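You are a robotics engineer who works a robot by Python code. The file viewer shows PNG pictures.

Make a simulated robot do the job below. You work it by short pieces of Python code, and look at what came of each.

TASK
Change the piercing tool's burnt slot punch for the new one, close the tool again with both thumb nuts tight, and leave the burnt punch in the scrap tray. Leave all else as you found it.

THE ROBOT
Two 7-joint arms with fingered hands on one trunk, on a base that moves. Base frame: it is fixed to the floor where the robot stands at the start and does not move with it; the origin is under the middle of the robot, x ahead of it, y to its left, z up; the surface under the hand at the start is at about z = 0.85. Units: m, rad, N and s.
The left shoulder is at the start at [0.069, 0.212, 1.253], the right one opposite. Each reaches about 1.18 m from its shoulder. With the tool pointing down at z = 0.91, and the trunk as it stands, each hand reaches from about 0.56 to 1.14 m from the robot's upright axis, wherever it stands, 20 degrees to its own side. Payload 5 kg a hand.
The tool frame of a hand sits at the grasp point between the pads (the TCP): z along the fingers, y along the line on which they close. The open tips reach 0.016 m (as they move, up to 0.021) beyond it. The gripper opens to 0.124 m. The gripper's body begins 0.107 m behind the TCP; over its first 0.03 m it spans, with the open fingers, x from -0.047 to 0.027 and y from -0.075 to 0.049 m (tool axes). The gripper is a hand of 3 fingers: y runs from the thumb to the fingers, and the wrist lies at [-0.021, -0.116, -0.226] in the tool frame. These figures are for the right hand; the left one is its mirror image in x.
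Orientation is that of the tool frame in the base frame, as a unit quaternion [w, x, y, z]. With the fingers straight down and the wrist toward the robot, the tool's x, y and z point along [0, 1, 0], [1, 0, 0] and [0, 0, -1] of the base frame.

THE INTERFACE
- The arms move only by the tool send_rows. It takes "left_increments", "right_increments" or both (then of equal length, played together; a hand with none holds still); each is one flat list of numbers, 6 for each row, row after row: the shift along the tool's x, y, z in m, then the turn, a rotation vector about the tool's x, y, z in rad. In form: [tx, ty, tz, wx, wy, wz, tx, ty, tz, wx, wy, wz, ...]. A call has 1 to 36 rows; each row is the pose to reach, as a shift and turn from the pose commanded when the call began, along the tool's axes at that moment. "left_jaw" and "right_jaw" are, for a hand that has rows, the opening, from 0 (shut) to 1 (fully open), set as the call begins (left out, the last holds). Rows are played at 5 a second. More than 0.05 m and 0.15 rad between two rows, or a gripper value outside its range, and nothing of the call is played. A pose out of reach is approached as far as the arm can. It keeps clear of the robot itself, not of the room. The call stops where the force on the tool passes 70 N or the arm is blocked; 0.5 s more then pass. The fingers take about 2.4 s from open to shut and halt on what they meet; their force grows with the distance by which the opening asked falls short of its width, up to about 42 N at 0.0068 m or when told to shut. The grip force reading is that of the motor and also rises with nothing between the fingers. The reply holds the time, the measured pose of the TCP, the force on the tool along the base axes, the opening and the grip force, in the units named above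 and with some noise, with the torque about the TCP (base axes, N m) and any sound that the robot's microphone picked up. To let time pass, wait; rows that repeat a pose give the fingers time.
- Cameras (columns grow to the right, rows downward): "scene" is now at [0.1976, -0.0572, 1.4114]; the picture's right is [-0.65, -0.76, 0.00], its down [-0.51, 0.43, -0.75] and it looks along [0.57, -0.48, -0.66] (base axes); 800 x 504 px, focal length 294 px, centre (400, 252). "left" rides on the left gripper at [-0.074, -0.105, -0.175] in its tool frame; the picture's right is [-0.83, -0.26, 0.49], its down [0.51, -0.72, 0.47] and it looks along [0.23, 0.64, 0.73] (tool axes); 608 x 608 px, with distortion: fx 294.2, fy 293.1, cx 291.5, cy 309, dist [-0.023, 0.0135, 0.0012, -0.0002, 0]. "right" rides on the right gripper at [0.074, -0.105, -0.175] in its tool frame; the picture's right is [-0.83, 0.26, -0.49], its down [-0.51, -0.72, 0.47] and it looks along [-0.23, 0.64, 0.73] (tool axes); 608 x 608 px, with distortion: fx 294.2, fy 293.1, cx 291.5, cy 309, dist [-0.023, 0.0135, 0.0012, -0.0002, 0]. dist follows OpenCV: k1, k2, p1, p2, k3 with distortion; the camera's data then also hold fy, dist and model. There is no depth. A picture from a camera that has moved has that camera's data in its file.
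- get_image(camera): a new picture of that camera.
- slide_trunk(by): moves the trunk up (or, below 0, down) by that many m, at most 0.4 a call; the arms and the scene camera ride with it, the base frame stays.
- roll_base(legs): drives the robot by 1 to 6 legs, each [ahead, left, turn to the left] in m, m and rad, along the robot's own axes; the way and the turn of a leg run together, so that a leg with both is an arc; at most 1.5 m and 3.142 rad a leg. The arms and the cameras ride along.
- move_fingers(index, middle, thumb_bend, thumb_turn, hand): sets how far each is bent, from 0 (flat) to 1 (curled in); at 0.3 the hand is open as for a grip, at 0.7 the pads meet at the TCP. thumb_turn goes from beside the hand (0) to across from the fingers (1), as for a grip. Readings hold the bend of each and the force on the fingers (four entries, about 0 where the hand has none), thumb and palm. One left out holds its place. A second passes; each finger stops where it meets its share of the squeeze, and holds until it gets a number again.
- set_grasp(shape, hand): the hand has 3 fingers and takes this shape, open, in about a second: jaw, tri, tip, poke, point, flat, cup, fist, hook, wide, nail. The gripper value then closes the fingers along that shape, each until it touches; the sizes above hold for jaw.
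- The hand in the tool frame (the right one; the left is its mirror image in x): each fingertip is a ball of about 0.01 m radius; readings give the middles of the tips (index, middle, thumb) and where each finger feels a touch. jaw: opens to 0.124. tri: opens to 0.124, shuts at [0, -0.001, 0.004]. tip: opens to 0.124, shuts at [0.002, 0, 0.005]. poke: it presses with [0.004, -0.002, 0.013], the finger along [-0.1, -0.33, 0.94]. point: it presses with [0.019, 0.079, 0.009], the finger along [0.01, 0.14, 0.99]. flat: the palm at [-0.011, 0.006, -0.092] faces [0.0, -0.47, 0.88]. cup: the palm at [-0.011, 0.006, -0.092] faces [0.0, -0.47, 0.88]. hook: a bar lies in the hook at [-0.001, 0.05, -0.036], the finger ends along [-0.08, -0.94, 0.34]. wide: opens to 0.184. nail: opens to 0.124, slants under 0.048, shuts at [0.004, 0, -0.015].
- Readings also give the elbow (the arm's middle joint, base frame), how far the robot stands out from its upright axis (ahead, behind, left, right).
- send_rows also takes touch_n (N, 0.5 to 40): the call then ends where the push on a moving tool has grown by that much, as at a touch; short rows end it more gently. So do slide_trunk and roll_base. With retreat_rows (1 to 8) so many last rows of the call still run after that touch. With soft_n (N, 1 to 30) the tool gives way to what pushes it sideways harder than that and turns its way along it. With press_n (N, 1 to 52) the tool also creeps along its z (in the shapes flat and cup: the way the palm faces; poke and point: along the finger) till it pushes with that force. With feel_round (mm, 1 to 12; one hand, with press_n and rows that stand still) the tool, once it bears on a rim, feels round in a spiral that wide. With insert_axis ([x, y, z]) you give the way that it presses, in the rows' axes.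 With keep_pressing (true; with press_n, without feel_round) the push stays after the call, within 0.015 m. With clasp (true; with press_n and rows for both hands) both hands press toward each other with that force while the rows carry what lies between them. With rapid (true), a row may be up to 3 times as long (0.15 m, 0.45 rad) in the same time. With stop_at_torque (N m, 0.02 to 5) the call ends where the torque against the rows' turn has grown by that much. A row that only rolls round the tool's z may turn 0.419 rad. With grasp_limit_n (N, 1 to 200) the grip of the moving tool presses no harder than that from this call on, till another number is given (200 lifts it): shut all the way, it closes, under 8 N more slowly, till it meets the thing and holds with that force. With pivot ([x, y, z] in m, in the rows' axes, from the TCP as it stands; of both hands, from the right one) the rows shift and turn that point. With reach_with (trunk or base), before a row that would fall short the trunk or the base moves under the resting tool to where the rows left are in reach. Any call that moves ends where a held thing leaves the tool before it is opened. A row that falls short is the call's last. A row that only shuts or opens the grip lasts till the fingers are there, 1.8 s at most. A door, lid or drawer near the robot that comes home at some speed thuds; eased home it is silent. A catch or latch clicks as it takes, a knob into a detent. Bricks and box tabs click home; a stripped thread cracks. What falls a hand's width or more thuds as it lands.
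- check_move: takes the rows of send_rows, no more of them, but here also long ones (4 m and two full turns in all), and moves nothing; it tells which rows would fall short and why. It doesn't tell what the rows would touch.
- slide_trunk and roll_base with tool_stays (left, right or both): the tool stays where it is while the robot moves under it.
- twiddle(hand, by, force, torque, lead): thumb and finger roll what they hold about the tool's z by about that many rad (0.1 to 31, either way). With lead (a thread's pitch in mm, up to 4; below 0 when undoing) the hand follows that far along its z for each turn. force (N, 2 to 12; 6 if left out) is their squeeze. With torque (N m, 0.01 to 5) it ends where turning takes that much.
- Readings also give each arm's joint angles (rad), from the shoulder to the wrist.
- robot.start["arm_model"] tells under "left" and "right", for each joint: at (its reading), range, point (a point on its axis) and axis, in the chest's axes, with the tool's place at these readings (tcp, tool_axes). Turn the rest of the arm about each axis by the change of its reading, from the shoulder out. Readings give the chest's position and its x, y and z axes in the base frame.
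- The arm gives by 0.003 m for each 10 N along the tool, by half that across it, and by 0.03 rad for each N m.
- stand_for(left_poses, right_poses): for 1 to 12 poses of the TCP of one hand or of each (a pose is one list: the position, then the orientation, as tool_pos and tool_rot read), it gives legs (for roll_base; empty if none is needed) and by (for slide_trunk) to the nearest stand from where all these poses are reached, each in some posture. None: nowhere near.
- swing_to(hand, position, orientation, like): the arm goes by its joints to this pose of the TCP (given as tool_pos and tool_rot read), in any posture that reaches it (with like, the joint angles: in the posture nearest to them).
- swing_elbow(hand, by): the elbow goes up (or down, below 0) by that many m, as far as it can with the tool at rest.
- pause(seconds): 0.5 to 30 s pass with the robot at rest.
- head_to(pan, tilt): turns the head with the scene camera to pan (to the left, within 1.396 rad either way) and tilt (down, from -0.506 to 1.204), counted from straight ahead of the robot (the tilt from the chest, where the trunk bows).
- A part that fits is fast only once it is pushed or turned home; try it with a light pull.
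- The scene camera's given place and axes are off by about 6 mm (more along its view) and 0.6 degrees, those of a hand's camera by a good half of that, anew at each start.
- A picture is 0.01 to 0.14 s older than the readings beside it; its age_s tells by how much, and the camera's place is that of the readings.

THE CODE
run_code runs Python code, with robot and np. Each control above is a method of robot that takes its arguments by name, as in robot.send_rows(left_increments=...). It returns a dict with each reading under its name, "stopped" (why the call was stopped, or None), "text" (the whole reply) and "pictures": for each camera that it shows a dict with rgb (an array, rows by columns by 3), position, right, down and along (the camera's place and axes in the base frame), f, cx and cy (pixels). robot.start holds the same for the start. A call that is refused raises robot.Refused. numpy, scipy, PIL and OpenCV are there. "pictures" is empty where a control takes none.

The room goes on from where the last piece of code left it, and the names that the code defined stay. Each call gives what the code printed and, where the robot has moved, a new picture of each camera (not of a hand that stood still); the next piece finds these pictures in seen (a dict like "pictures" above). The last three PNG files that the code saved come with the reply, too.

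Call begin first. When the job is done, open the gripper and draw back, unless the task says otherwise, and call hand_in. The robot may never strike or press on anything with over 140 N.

Request:
begin()

```text
The code runs in /workdir/runs/start0.
time_s: 0.0
left_tool_pos: [0.748, -0.0409, 1.0899]
left_tool_rot: [0.0, 0.707, 0.707, 0.0]
left_ft_force: [-0.3, 0.0, -0.1]
left_moment: [-0.03, -0.03, -0.05]
left_finger_gap: 0.1238
left_finger_force: 0.1
left_shape: jaw
left_bend: [0.3, 0.3, 0.3, 0.97]
left_finger forces: [0.1, 0.0, 0.0, 0.0, 0.1, 0.0]
left_fingertips: [[-0.0091, 0.0711, 0.0036], [0.016, 0.0719, 0.0044], [-0.0001, -0.0717, 0.0015]]
left_joint angles: [1.419, 0.141, -0.661, 1.852, 0.335, -2.004, 0.757]
left_elbow: [0.476, 0.2571, 1.0058]
right_tool_pos: [0.4422, -0.4597, 1.0286]
right_tool_rot: [0.0, 0.707, 0.707, 0.0]
right_ft_force: [0.4, 0.3, 0.0]
right_moment: [0.01, 0.0, -0.04]
right_finger_gap: 0.1236
right_finger_force: 0.0
right_shape: jaw
right_bend: [0.3, 0.3, 0.3, 0.97]
right_finger forces: [0.1, 0.1, 0.0, 0.1, 0.0, 0.0]
right_fingertips: [[0.0091, 0.0715, 0.0046], [-0.0169, 0.0703, 0.0056], [0.0001, -0.0721, 0.0016]]
right_joint angles: [0.583, 2.416, -0.717, 2.468, 0.541, -0.216, 1.642]
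right_elbow: [0.0509, -0.5477, 1.5935]
trunk travel left (down, up): [-0.446, 0.117]
robot x, y, heading: [-0.0001, 0.0002, 0.001]
stands out: [0.843, 0.26, 0.337, 0.638]
chest position: [0.0512, -0.0001, 1.2618]
chest axes: [[0.8986, 0.0, -0.4388], [0.0, 1.0, 0.0], [0.4388, 0.0, 0.8986]]
head pan, tilt: [-0.705, 0.728]
at 0 s; pictures: scene, right, left
```

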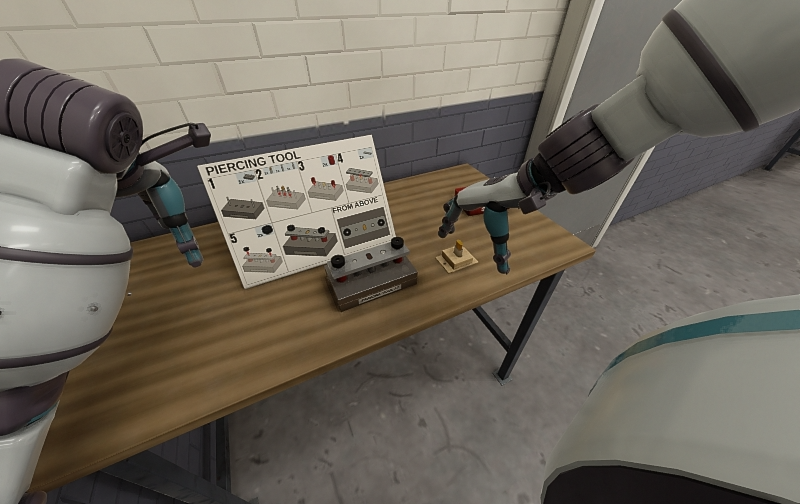

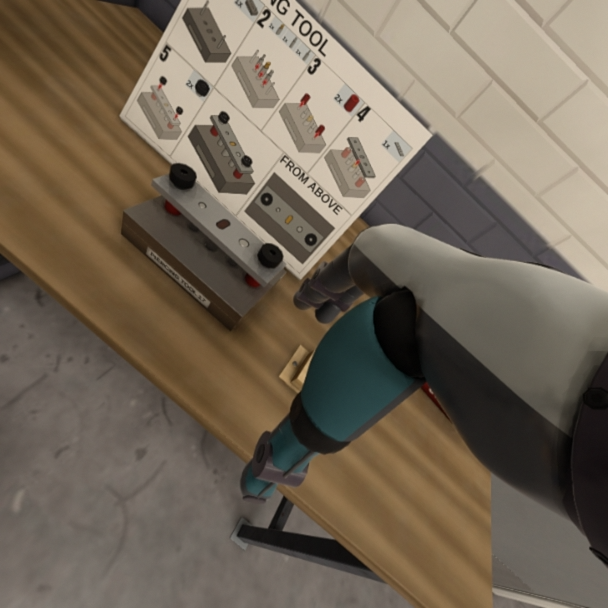

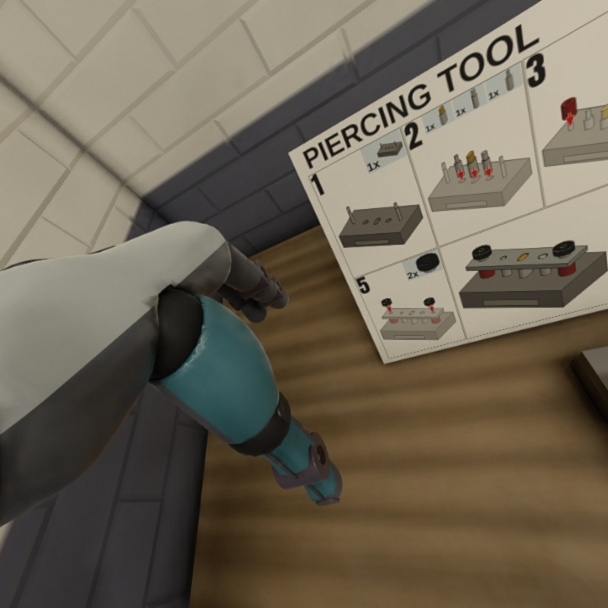

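```python
import numpy as np, cv2, json
from PIL import Image
from scipy.spatial.transform import Rotation as Rot
np.set_printoptions(precision=4, suppress=True, linewidth=160)
print(robot.start.keys())
for k,v in robot.start['pictures'].items():
    print(k, {a:(b if a!='rgb' else b.shape) for a,b in v.items()})
print(robot.start['arm_model'])
def crop(pic, box, s, name):
    im = Image.fromarray(pic['rgb'] if isinstance(pic,dict) else pic).crop(box)
    im = im.resize((int(im.width*s), int(im.height*s)), Image.BICUBIC)
    im.save(name)
P=robot.start['pictures']
crop(P['scene'],(180,120,520,330),4,'a.png')
crop(P['right'],(100,0,440,340),3.5,'b.png')
crop(P['left'],(280,0,608,380),3.2,'c.png')
```

```text
dict_keys(['stopped', 'text', 'time_s', 'left_tool_pos', 'left_tool_rot', 'left_ft_force', 'left_moment', 'left_finger_gap', 'left_finger_force', 'left_shape', 'left_bend', 'left_finger forces', 'left_fingertips', 'left_joint angles', 'left_elbow', 'right_tool_pos', 'right_tool_rot', 'right_ft_force', 'right_moment', 'right_finger_gap', 'right_finger_force', 'right_shape', 'right_bend', 'right_finger forces', 'right_fingertips', 'right_joint angles', 'right_elbow', 'trunk travel left (down, up)', 'robot x, y, heading', 'stands out', 'chest position', 'chest axes', 'head pan, tilt', 'pictures', 'arm_model'])
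scene {'position': array([ 0.1976, -0.0572,  1.4114]), 'right': array([-0.6481, -0.7615,  0.    ]), 'down': array([-0.5062,  0.4308, -0.7471]), 'along': array([ 0.569 , -0.4842, -0.6647]), 'f': 294.1, 'cx': 400.0, 'cy': 252.0, 'age_s': 0.024, 'rgb': (504, 800, 3)}
right {'position': array([ 0.336 , -0.3864,  1.2022]), 'right': array([ 0.2612, -0.8304,  0.4921]), 'down': array([-0.7208, -0.507 , -0.4728]), 'along': array([ 0.6421, -0.2312, -0.731 ]), 'f': 294.2, 'cx': 291.5, 'cy': 309.0, 'fy': 293.1, 'dist': array([-0.023 ,  0.0135,  0.0012, -0.0002,  0.    ]), 'model': 'radial', 'age_s': 0.024, 'rgb': (608, 608, 3)}
left {'position': array([ 0.642 , -0.1135,  1.2638]), 'right': array([-0.2625, -0.8294, -0.4931]), 'down': array([-0.721 ,  0.5082, -0.4709]), 'along': array([ 0.6413,  0.2319, -0.7315]), 'f': 294.2, 'cx': 291.5, 'cy': 309.0, 'fy': 293.1, 'dist': array([-0.023 ,  0.0135,  0.0012, -0.0002,  0.    ]), 'model': 'radial', 'age_s': 0.039, 'rgb': (608, 608, 3)}
{'left': {'at': [1.41895, 0.14102, -0.66113, 1.85127, 0.33441, -2.00381, 0.75677], 'range': [[-1.15192, 2.96706], [-0.40143, 2.56563], [-2.56563, 2.56563], [0.03491, 2.51327], [-2.86234, 2.86234], [-2.00713, 2.00713], [-3.00197, 3.00197]], 'point': [[0.02, 0.1279, 0.0], [0.02, 0.2117, 0.0], [0.1604, 0.2319, -0.0215], [0.4955, 0.2571, -0.0441], [0.5209, 0.1679, 0.0684], [0.4986, -0.0192, 0.3022], [0.5476, -0.0192, 0.2773]], 'axis': [[0.0, -1.0, 0.0], [0.1512, 0.0, 0.9885], [-0.9787, -0.1405, 0.1497], [0.0168, -0.7814, -0.6237], [0.0743, 0.6231, -0.7786], [-0.3114, -0.7272, -0.6117], [-0.8911, -0.0001, 0.4539]], 'slides': [False, False, False, False, False, False, False], 'tcp': [0.7015, -0.0405, 0.1503], 'tool_axes': [[-0.0002, 1.0, -0.0001], [0.8987, 0.0002, 0.4385], [0.4385, 0.0, -0.8987]]}, 'right': {'at':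 [0.58329, 2.41484, -0.71733, 2.46877, 0.54105, -0.2159, 1.64323], 'range': [[-1.15192, 2.96706], [-0.40143, 2.56563], [-2.56563, 2.56563], [0.03491, 2.51327], [-2.86234, 2.86234], [-2.00713, 2.00713], [-3.00197, 3.00197]], 'point': [[0.02, -0.128, 0.0], [0.02, -0.2117, 0.0], [-0.0391, -0.3071, 0.0895], [-0.1457, -0.5473, 0.3002], [-0.0084, -0.5458, 0.2511], [0.251, -0.4817, 0.1141], [0.3, -0.4817, 0.0892]], 'axis': [[0.0, -1.0, 0.0], [-0.8346, 0.0, -0.5508], [-0.4116, -0.6645, 0.6237], [0.2728, 0.5631, 0.78], [0.8639, 0.2135, -0.4563], [0.452, 0.0716, 0.8892], [0.8915, -0.0002, -0.4531]], 'slides': [False, False, False, False, False, False, False], 'tcp': [0.4541, -0.4603, -0.0376], 'tool_axes': [[0.0005, 1.0, 0.0006], [0.8984, -0.0007, 0.4393], [0.4393, 0.0003, -0.8984]]}}
at 0 s; pictures: a.png, b.png, c.png
```

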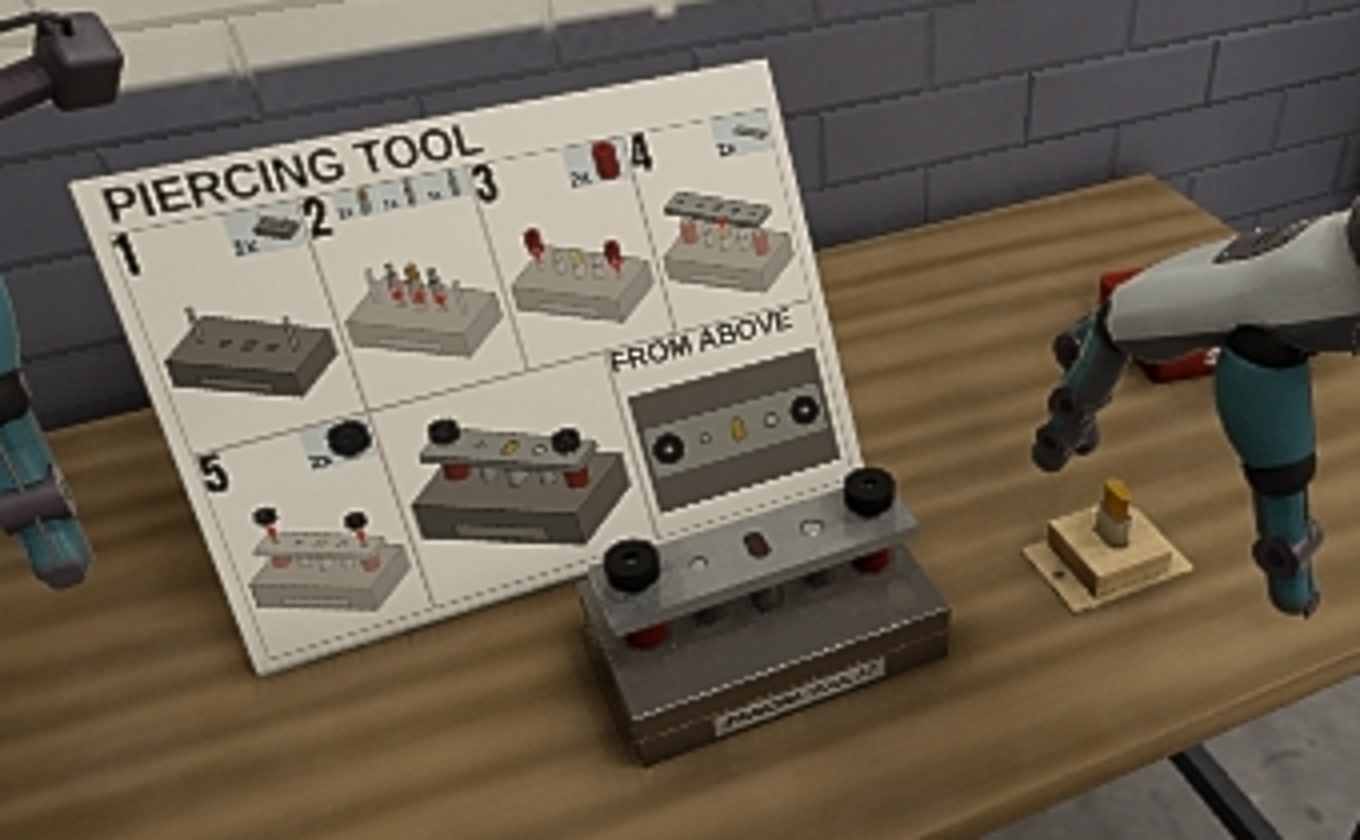

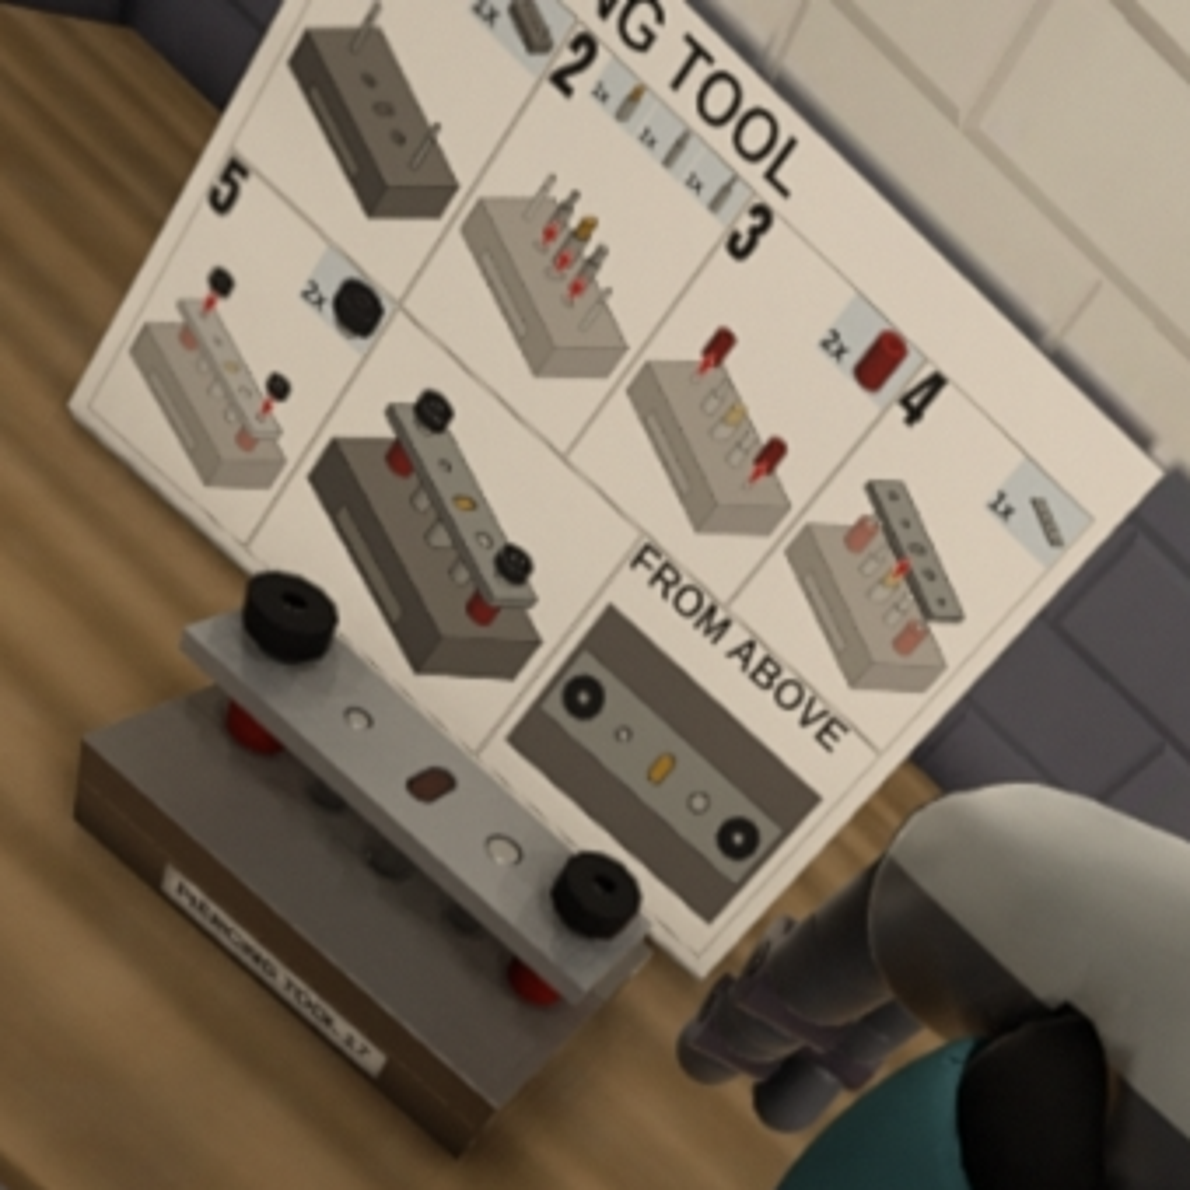

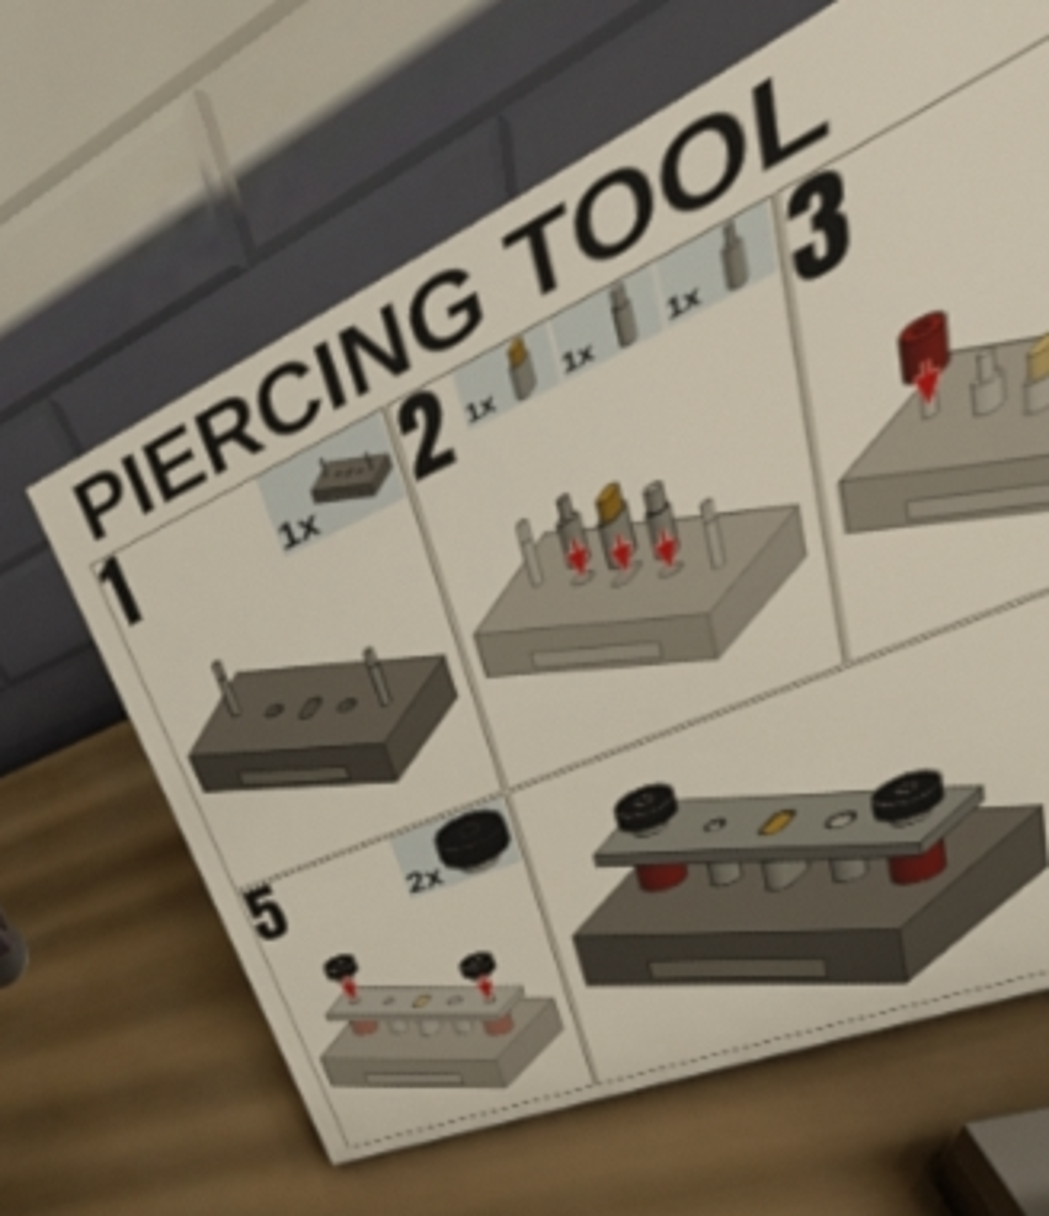

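```python
def Kof(p):
    return np.array([[p['f'],0,p['cx']],[0,p.get('fy',p['f']),p['cy']],[0,0,1.]])
def Rcam(p):
    return np.array([p['right'],p['down'],p['along']]).T
def ray(p,uv):
    d=np.array(p.get('dist',np.zeros(5)),float)
    n=cv2.undistortPoints(np.array([[uv]],float),Kof(p),d)[0,0]
    v=Rcam(p)@np.array([n[0],n[1],1.]); return np.array(p['position']),v/np.linalg.norm(v)
def onz(p,uv,z):
    o,v=ray(p,uv); return o+v*(z-o[2])/v[2]
def proj(p,X):
    X=np.atleast_2d(np.array(X,float))
    c=(X-p['position'])@Rcam(p)
    d=np.array(p.get('dist',np.zeros(5)),float)
    uv,_=cv2.projectPoints(c,np.zeros(3),np.zeros(3),Kof(p),d)
    return uv[:,0,:]
def tri(obs):
    A=np.zeros((3,3));b=np.zeros(3);rs=[]
    for p,uv in obs:
        o,v=ray(p,uv);M=np.eye(3)-np.outer(v,v);A+=M;b+=M@o;rs.append((o,M))
    X=np.linalg.solve(A,b)
    return X,[float(np.linalg.norm(M@(X-o))) for o,M in rs]
S=P['scene'];R_=P['right']
sa=lambda x,y:(180+x/4-0.5,120+y/4-0.5)
rb=lambda x,y:(100+x/3.5-0.5,y/3.5-0.5)
for n,a,b in [('nutL',(632,556),(293,600)),('nutR',(870,483),(602,884)),('slot',(757,544),(431,785)),('baseFL',(637,722),(85,742)),('baseFR',(950,612),(495,1110)),('baseFRb',(947,655),(460,1155)),('baseFLb',(645,765),(75,815))]:
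    print(n,tri([(S,sa(*a)),(R_,rb(*b))]))
for n,uv in [('corner',(594,252)),('edge',(40,490)),('far corner',(468,164)),('back',(135,241)),('holder',sa(1108,560)),('sheetL',sa(258,673)),('tray',sa(1180,375))]:
    print(n,onz(S,uv,0.85))
```

```text
nutL (array([ 0.6675, -0.2688,  0.9479]), [0.0023802809433523457, 0.002380280943352665])
nutR (array([ 0.6295, -0.4159,  0.9475]), [0.0026278393232709025, 0.002627839323270739])
slot (array([ 0.6496, -0.3428,  0.9253]), [0.0029562016926959244, 0.0029562016926957695])
baseFL (array([ 0.615 , -0.2291,  0.8801]), [0.0018161110933585418, 0.0018161110933588279])
baseFR (array([ 0.5636, -0.4261,  0.8795]), [0.0018150307029238392, 0.0018150307029236982])
baseFRb (array([ 0.5644, -0.4266,  0.8384]), [0.001979191025090173, 0.001979191025090096])
baseFLb (array([ 0.6148, -0.2286,  0.8397]), [0.0024753820777839567, 0.002475382077783949])
corner [ 0.3171 -0.8904  0.85  ]
edge [0.619  0.2951 0.85  ]
far corner [ 0.9237 -1.0615  0.85  ]
back [1.2308 0.1066 0.85  ]
holder [ 0.552  -0.5659  0.85  ]
sheetL [ 0.8301 -0.0779  0.85  ]
tray [ 0.6651 -0.7848  0.85  ]
at 0 s; pictures: none, as the robot has not moved
```

```python
last=dict(robot.start)
def upd(r):
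    global last
    for k,v in r.items():
        if k!='pictures': last[k]=v
    return r
def q2R(q): return Rot.from_quat([q[1],q[2],q[3],q[0]]).as_matrix()
def R2q(R):
    x,y,z,w=Rot.from_matrix(R).as_quat(); return [w,x,y,z]
def pose(h='right'): return np.array(last[h+'_tool_pos'],float), q2R(last[h+'_tool_rot'])
R0=np.array([[0,1,0],[1,0,0],[0,0,-1.]]).T
def Rz(a): return Rot.from_euler('z',a,degrees=True).as_matrix()
def Rd(yaw): return Rz(yaw)@R0
def yawof(R): return np.degrees(np.arctan2(R[1,1],R[0,1]))
def rows_to(h,p,R=None,step=0.03,astep=0.1,start=None):
    p0,Ra=pose(h) if start is None else start
    if R is None: R=Ra
    d=Ra.T@(np.array(p,float)-p0); w=Rot.from_matrix(Ra.T@R).as_rotvec()
    n=int(max(1,np.ceil(np.linalg.norm(d)/step),np.ceil(np.linalg.norm(w)/astep)))
    return [list(np.r_[d*(i+1)/n,w*(i+1)/n]) for i in range(n)]
def flat(rows): return [float(x) for r in rows for x in r]
def st(h='right',r=None):
    p,R=pose(h)
    print(h,'t',last['time_s'],'p',p,'yaw %.1f'%yawof(R),'z',R[:,2],'F',last[h+'_ft_force'],'M',last[h+'_moment'],'gap',last[h+'_finger_gap'],'gf',last[h+'_finger_force'],'stop',last['stopped'])
def go(h,p,R=None,step=0.03,astep=0.1,jaw=None,hold=0,quiet=False,**kw):
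    rows=rows_to(h,p,R,step,astep)
    assert len(rows)+hold<=36,len(rows)
    rows+= [rows[-1]]*hold
    a={h+'_increments':flat(rows)}
    if jaw is not None: a[h+'_jaw']=float(jaw)
    r=upd(robot.send_rows(**a,**kw))
    if not quiet or r['stopped']: st(h)
    return r
def chk(h,p,R=None):
    rows=rows_to(h,p,R,0.04,0.12)
    r=robot.check_move(**{h+'_increments':flat(rows)}); print(r['text']); return r
shots=[]
def shot(cam='right'):
    r=robot.get_image(camera=cam); upd(r)
    p=r['pictures'][cam]; p=dict(p); p['cam']=cam
    if cam!='scene': p['tp'],p['tR']=pose(cam)
    shots.append(p); return p
r=chk('right',[0.48,-0.50,1.12],Rd(-14.5))
r=go('right',[0.48,-0.50,1.12],Rd(-14.5))
print(r['text'])
r=robot.get_image(camera='right'); print(r['text']); print(r.keys())
```

```text
every row is in reach
right fingertips at the last pose, as now bent (base frame): [[0.551, -0.51, 1.116], [0.545, -0.534, 1.115], [0.41, -0.483, 1.118]]
right t 1.6 p [ 0.4814 -0.5031  1.1183] yaw -14.4 z [ 0.  0. -1.] F [-0.3, -0.1, -0.8] M [-0.01, -0.01, 0.02] gap 0.1236 gf 0.1 stop None
time_s: 1.6
left_tool_pos: [0.7483, -0.0409, 1.0897]
left_tool_rot: [0.0, 0.707, 0.707, 0.0]
left_ft_force: [0.5, 0.3, -0.2]
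left_moment: [-0.02, 0.0, 0.0]
left_finger_gap: 0.1238
left_finger_force: 0.0
left_shape: jaw
left_bend: [0.3, 0.3, 0.3, 0.97]
left_finger forces: [0.0, 0.1, 0.0, 0.0, 0.0, 0.0]
left_fingertips: [[-0.0091, 0.0711, 0.0036], [0.016, 0.0719, 0.0044], [-0.0001, -0.0717, 0.0015]]
left_joint angles: [1.419, 0.141, -0.661, 1.852, 0.335, -2.004, 0.757]
left_elbow: [0.476, 0.2571, 1.0058]
right_tool_pos: [0.4814, -0.5031, 1.1183]
right_tool_rot: [0.0, 0.79, 0.613, 0.0]
right_ft_force: [-0.3, -0.1, -0.8]
right_moment: [-0.01, -0.01, 0.02]
right_finger_gap: 0.1236
right_finger_force: 0.1
right_shape: jaw
right_bend: [0.3, 0.3, 0.3, 0.97]
right_finger forces: [0.1, 0.0, 0.0, 0.0, 0.1, 0.1]
right_fingertips: [[0.0091, 0.0715, 0.0046], [-0.0169, 0.0703, 0.0056], [0.0001, -0.0721, 0.0016]]
right_joint angles: [0.613, 2.564, -0.611, 2.358, 1.398, -0.246, 1.126]
right_elbow: [0.0334, -0.4886, 1.6409]
right joints allow a turn about the tool's z of: [2.443, 0.0]
trunk travel left (down, up): [-0.446, 0.117]
robot x, y, heading: [-0.0001, 0.0002, 0.001]
stands out: [0.843, 0.26, 0.337, 0.609]
chest position: [0.0515, -0.0002, 1.2618]
chest axes: [[0.8985, 0.0001, -0.439], [0.0, 1.0, 0.0001], [0.439, -0.0001, 0.8985]]
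head pan, tilt: [-0.705, 0.728]
taken
dict_keys(['stopped', 'text', 'taken', 'pictures'])
at 2 s; pictures: scene, right
```

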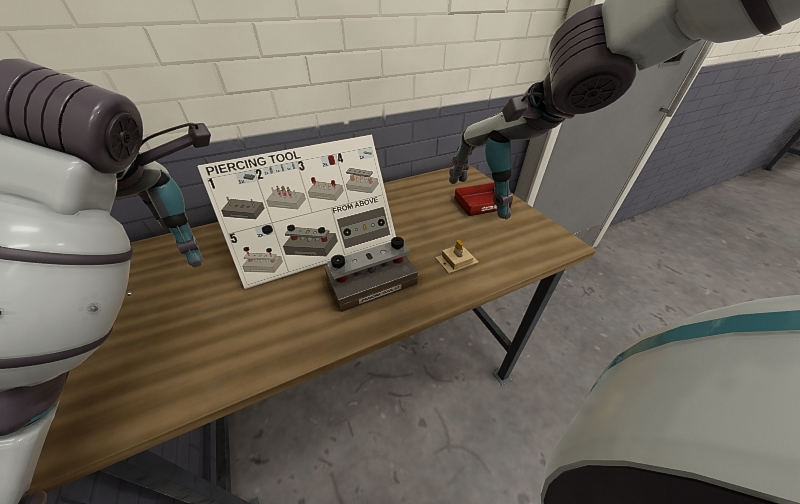

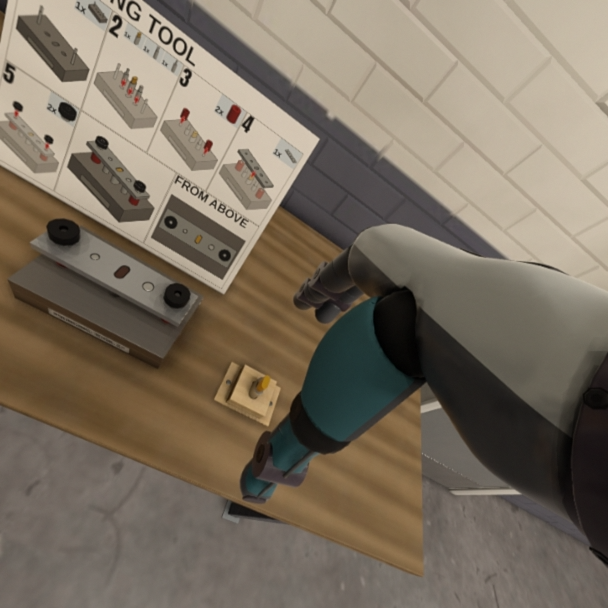

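```python
A1=seen['right']; S1=seen['scene']
for n,a,b,c in [('sheetTR',(372,135),(431,134),(319,138)),('sheetBR',None,(300,279),(223,292)),('newtip',(459,241),None,(266,381))]:
    o=[(p,u) for p,u in [(S,a),(R_,b),(A1,c)] if u]
    print(n,tri(o))
L_=P['left']
print('sheetTL',tri([(S,(197,166)),(L_,(288,152))]),'sheetBL',tri([(S,(244,288)),(L_,(384,363))]))
r=go('right',[0.56,-0.61,1.0],Rd(-14.5),hold=1)
A2=shot()
crop(A2,(100,220,340,460),5,'a.png')
print(last['right_joint angles'])
```

```text
sheetTR (array([ 0.8769, -0.5334,  1.1082]), [0.002943103909160145, 0.0017161787046811653, 0.00301692013534129])
sheetBR (array([ 0.7265, -0.4956,  0.8416]), [0.00048620740718983394, 0.0004862074071896915])
newtip (array([ 0.5508, -0.5668,  0.9156]), [0.003418256948389357, 0.0034182569483891512])
sheetTL (array([ 1.0286, -0.1216,  1.0902]), [0.004729592511818949, 0.004729592511819015]) sheetBL (array([ 0.8211, -0.082 ,  0.8561]), [0.004669949414464093, 0.004669949414464041])
right t 3.4 p [ 0.5591 -0.6055  1.0001] yaw -14.7 z [ 0.0009 -0.0044 -1.    ] F [-0.4, -0.1, -1.0] M [-0.01, -0.02, -0.01] gap 0.1235 gf 0.1 stop None
[0.532, 2.1, -0.583, 2.058, 1.199, -0.429, 1.019]
at 3 s; pictures: scene, right, a.png
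```

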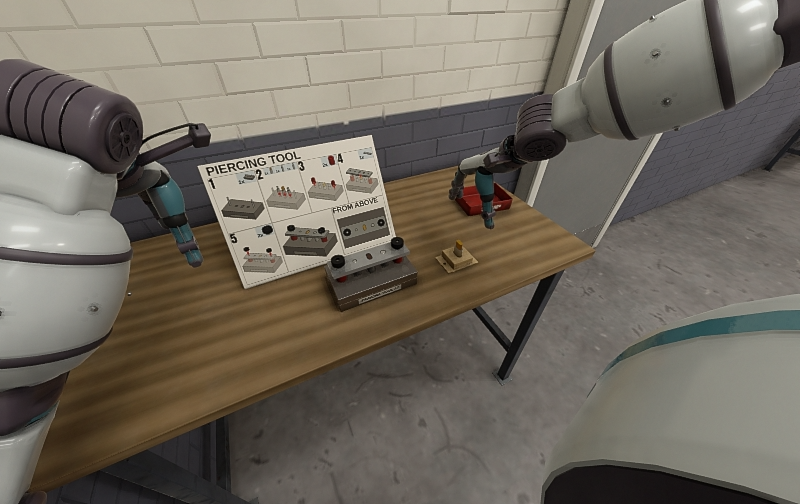

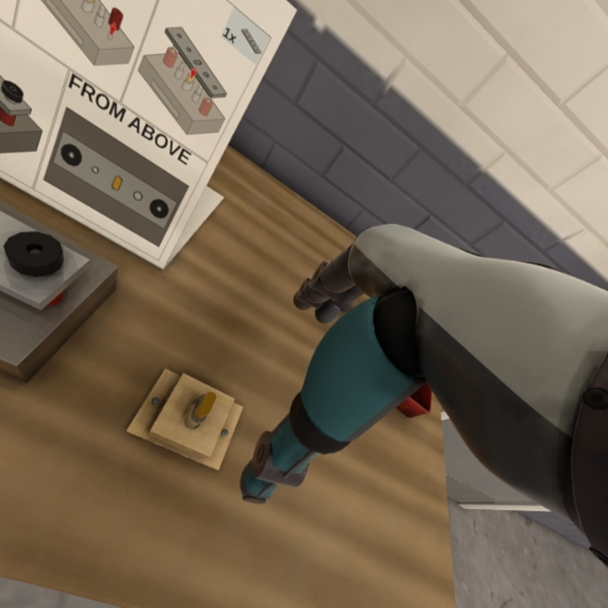

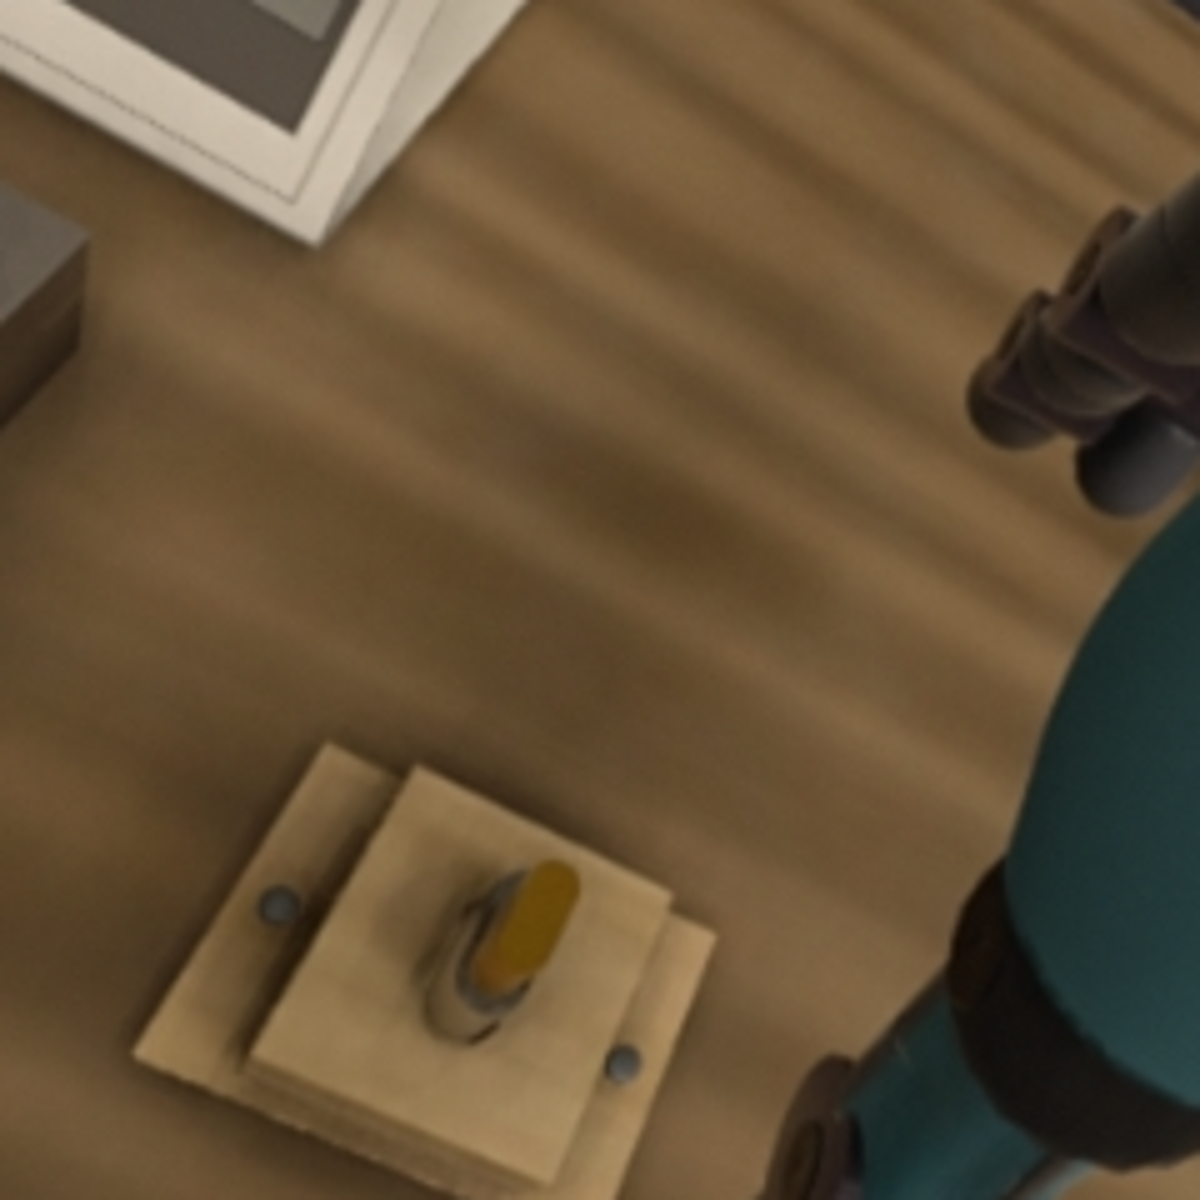

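```python
def goto(h,p,R=None,n=2,tol=0.0004,**kw):
    if R is None: R=pose(h)[1]
    r=go(h,p,R,hold=1,quiet=True,**kw)
    for i in range(n):
        if r['stopped']: break
        pp,RR=pose(h)
        if np.linalg.norm(pp-p)<tol and np.linalg.norm(Rot.from_matrix(RR.T@R).as_rotvec())<0.004: break
        kw.pop('jaw',None)
        r=go(h,p,R,hold=1,quiet=True,**kw)
    st(h); return r
def Rt(yaw,ax,deg): return Rd(yaw)@Rot.from_euler(ax,deg,degrees=True).as_matrix()
V=[A2]
for p,R in [([0.57,-0.56,1.0],Rd(15)),([0.60,-0.50,1.01],Rd(-14.5)),([0.63,-0.42,1.0],Rd(-14.5))]:
    goto('right',np.array(p),R,n=0); upd(robot.pause(seconds=0.5)); V.append(shot()); print(last['right_joint angles'])
crop(V[1],(0,100,400,500),3,'a.png');crop(V[2],(0,100,400,500),3,'b.png');crop(V[3],(0,130,340,470),3.6,'c.png')
```

```text
right t 5.3 p [ 0.5678 -0.5619  1.0021] yaw 14.8 z [ 0.0037  0.0048 -1.    ] F [-0.3, -0.6, -0.8] M [0.01, 0.01, 0.01] gap 0.1235 gf 0.2 stop None
[0.649, 1.962, -0.576, 1.986, 1.89, -0.454, -0.112]
right t 7.5 p [ 0.6018 -0.4998  1.0121] yaw -14.4 z [-0.0028  0.0004 -1.    ] F [0.0, -0.2, 0.2] M [0.02, -0.01, -0.02] gap 0.1235 gf 0.0 stop None
[0.318, 2.056, -0.225, 2.15, 1.084, -0.648, 1.251]
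right t 9.3 p [ 0.6289 -0.4195  0.9969] yaw -14.5 z [ 0.0053 -0.0035 -1.    ] F [0.7, 0.3, 0.8] M [-0.02, 0.0, 0.0] gap 0.1235 gf 0.2 stop None
[0.016, 2.077, 0.103, 2.194, 0.965, -0.771, 1.478]
at 10 s; pictures: scene, right, a.png, b.png, c.png
```

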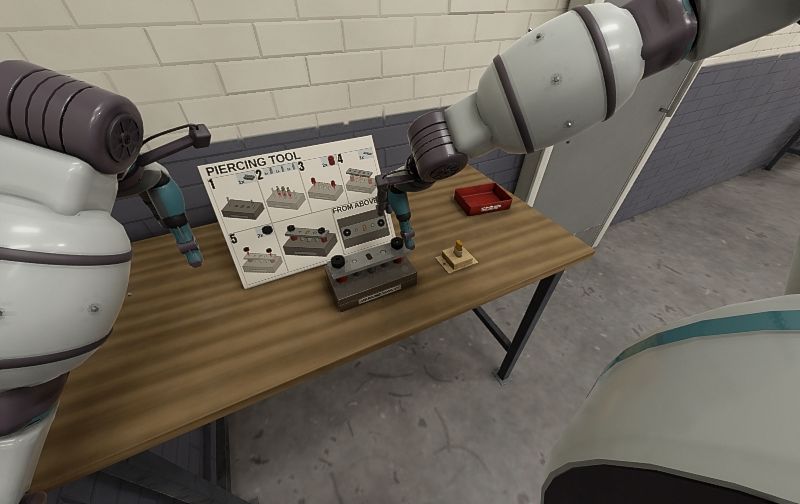

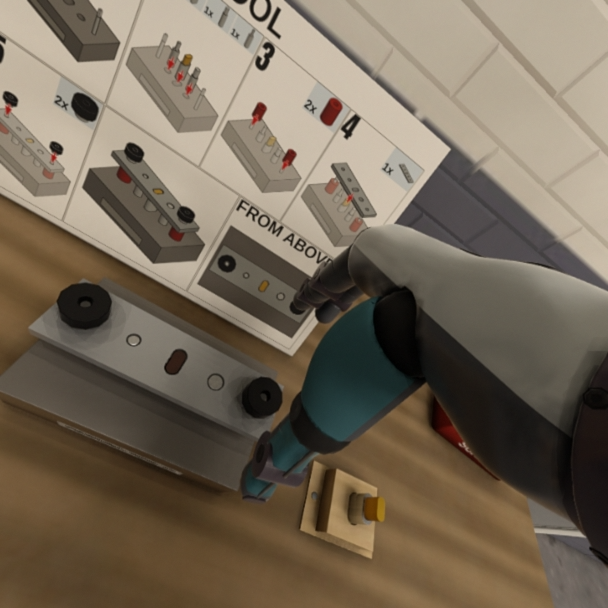

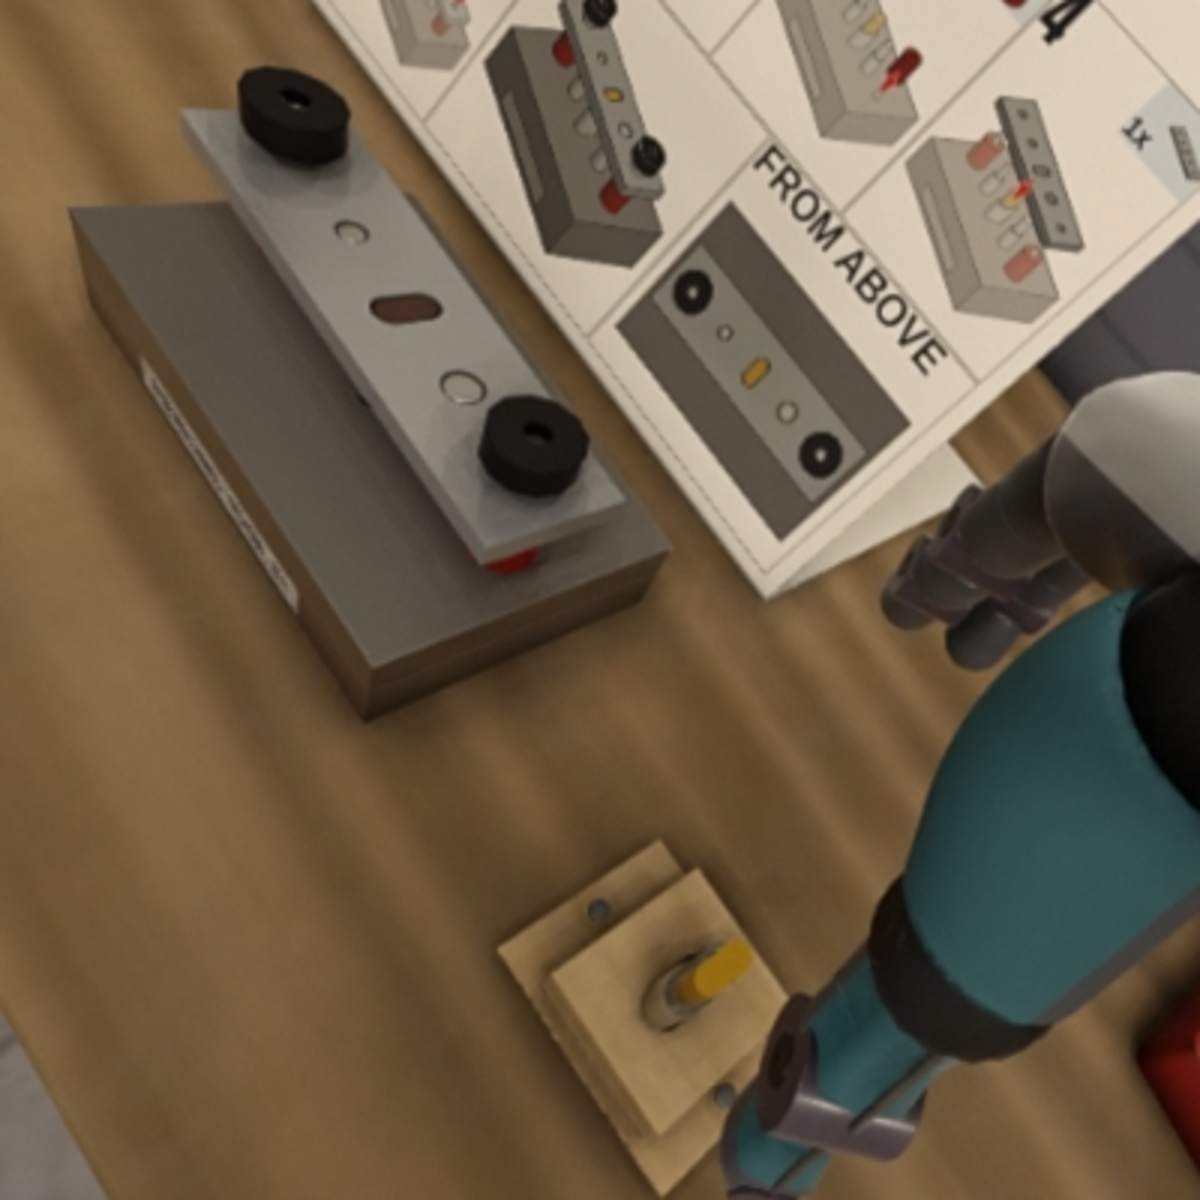

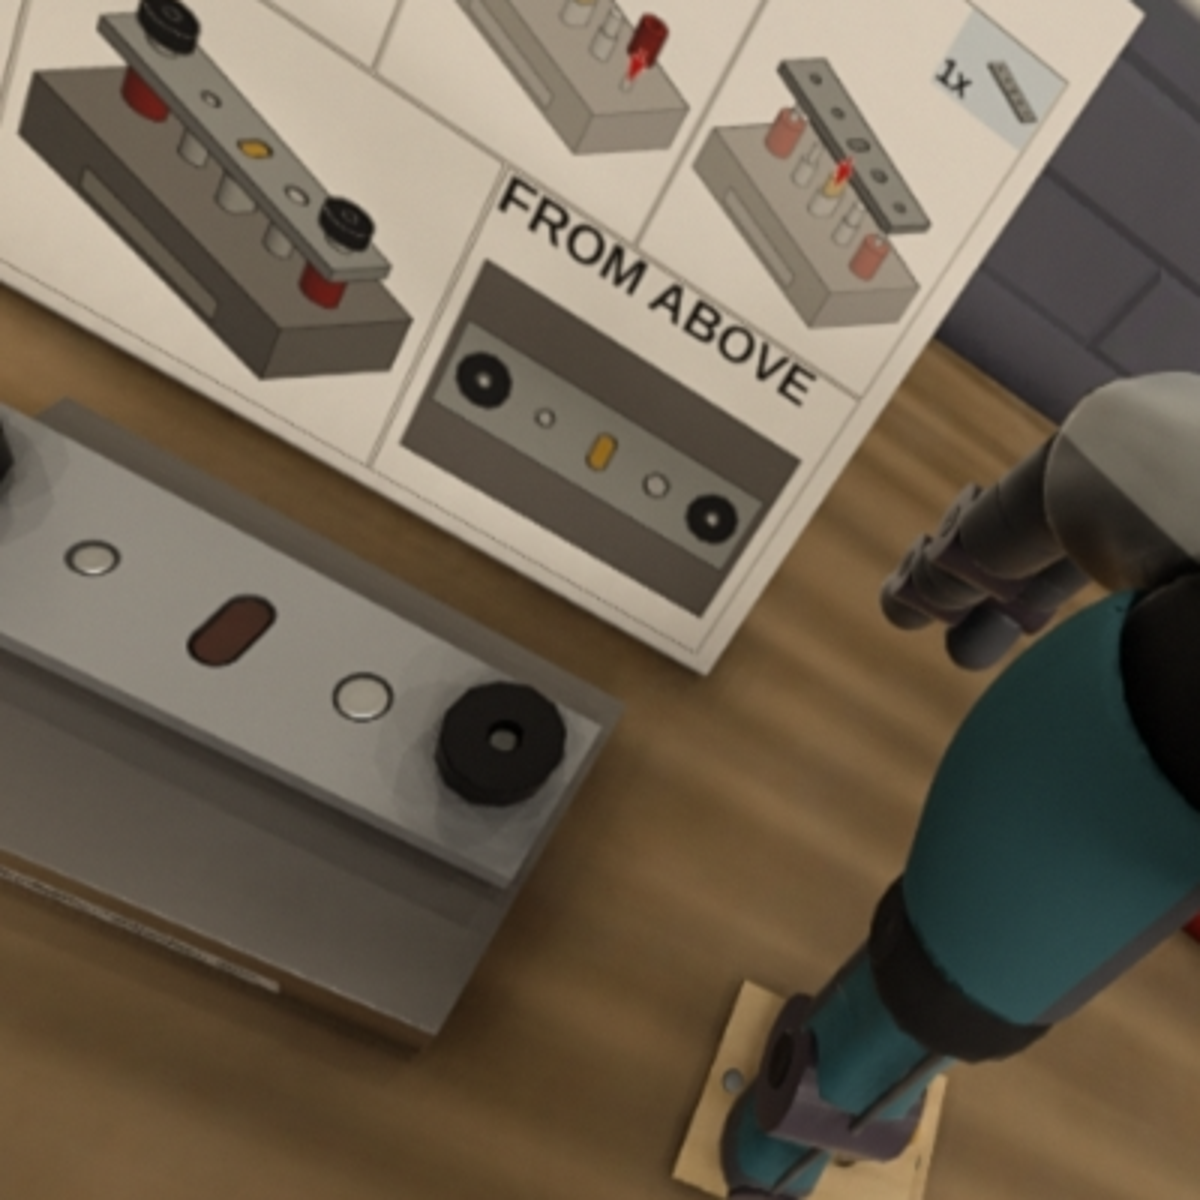

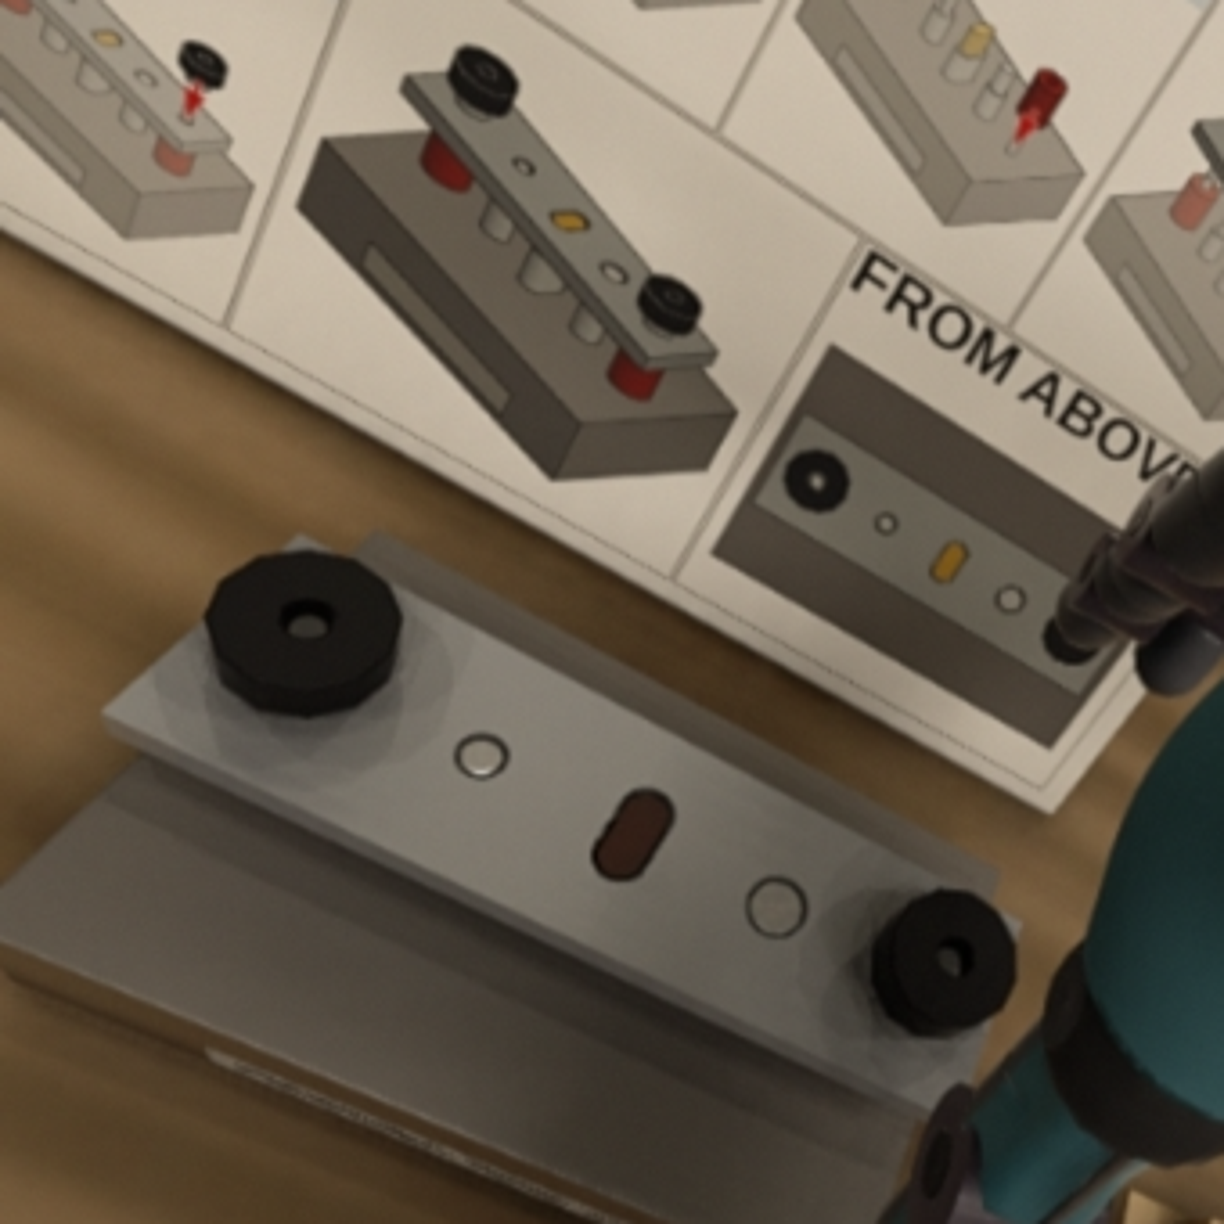

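```python
for p,R in [([0.64,-0.36,1.03],Rd(-14.5)),([0.60,-0.42,1.04],Rd(-50)),([0.62,-0.46,1.04],Rt(-20,'x',20)),([0.66,-0.44,1.04],Rt(10,'y',18)),([0.66,-0.40,1.04],Rd(40)),([0.62,-0.44,1.03],Rt(0,'y',-15))]:
    c=robot.check_move(right_increments=flat(rows_to('right',p,R)))
    if not c['text'].startswith('every'): print(c['text']); continue
    goto('right',np.array(p),R,n=0); upd(robot.pause(seconds=0.5)); V.append(shot()); print(last['right_joint angles'])
def mosaic(ps,name,cols=3):
    ims=[p['rgb'] if isinstance(p,dict) else p for p in ps]
    while len(ims)%cols: ims.append(np.zeros_like(ims[0]))
    Image.fromarray(np.vstack([np.hstack(ims[i:i+cols]) for i in range(0,len(ims),cols)])).save(name)
mosaic(V[4:],'a.png')
```

```text
right t 11.0 p [ 0.6396 -0.3603  1.0284] yaw -14.5 z [-0.0012  0.0016 -1.    ] F [-0.5, -0.6, 0.1] M [0.01, 0.01, 0.02] gap 0.1235 gf 0.0 stop None
[-0.049, 2.182, 0.243, 2.217, 1.047, -0.817, 1.555]
right t 13.4 p [ 0.6016 -0.42    1.043 ] yaw -49.9 z [-0.0026  0.0012 -1.    ] F [0.9, -0.2, 0.0] M [-0.04, 0.0, 0.0] gap 0.1235 gf 0.1 stop None
[0.002, 2.203, 0.22, 2.248, 1.168, -1.183, 2.009]
right t 15.9 p [ 0.6199 -0.4599  1.0374] yaw -20.0 z [-0.3227  0.1177 -0.9392] F [-0.6, -0.5, 0.4] M [-0.01, 0.0, -0.03] gap 0.1235 gf 0.0 stop None
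[0.002, 2.063, 0.229, 1.948, 1.649, -0.988, 0.949]
right t 18.5 p [ 0.6601 -0.4413  1.042 ] yaw 10.1 z [-0.0547  0.3011 -0.952 ] F [0.0, 1.1, 0.7] M [-0.02, 0.01, -0.02] gap 0.1235 gf 0.1 stop None
[-0.035, 1.751, 0.358, 1.89, 1.861, -0.702, 0.218]
right t 20.8 p [ 0.6589 -0.3975  1.0384] yaw 39.6 z [-0.0009 -0.0018 -1.    ] F [0.2, -0.2, -0.1] M [0.0, -0.03, 0.0] gap 0.1235 gf 0.1 stop None
[-0.173, 1.881, 0.471, 1.923, 1.943, -0.698, -0.316]
right t 23.6 p [ 0.621  -0.4389  1.0303] yaw -0.3 z [-0.0021 -0.2567 -0.9665] F [0.2, 0.2, -0.2] M [-0.01, -0.01, 0.02] gap 0.1235 gf 0.0 stop None
[0.014, 1.916, 0.272, 2.217, 0.99, -1.004, 0.991]
at 24 s; pictures: scene, right, a.png
```

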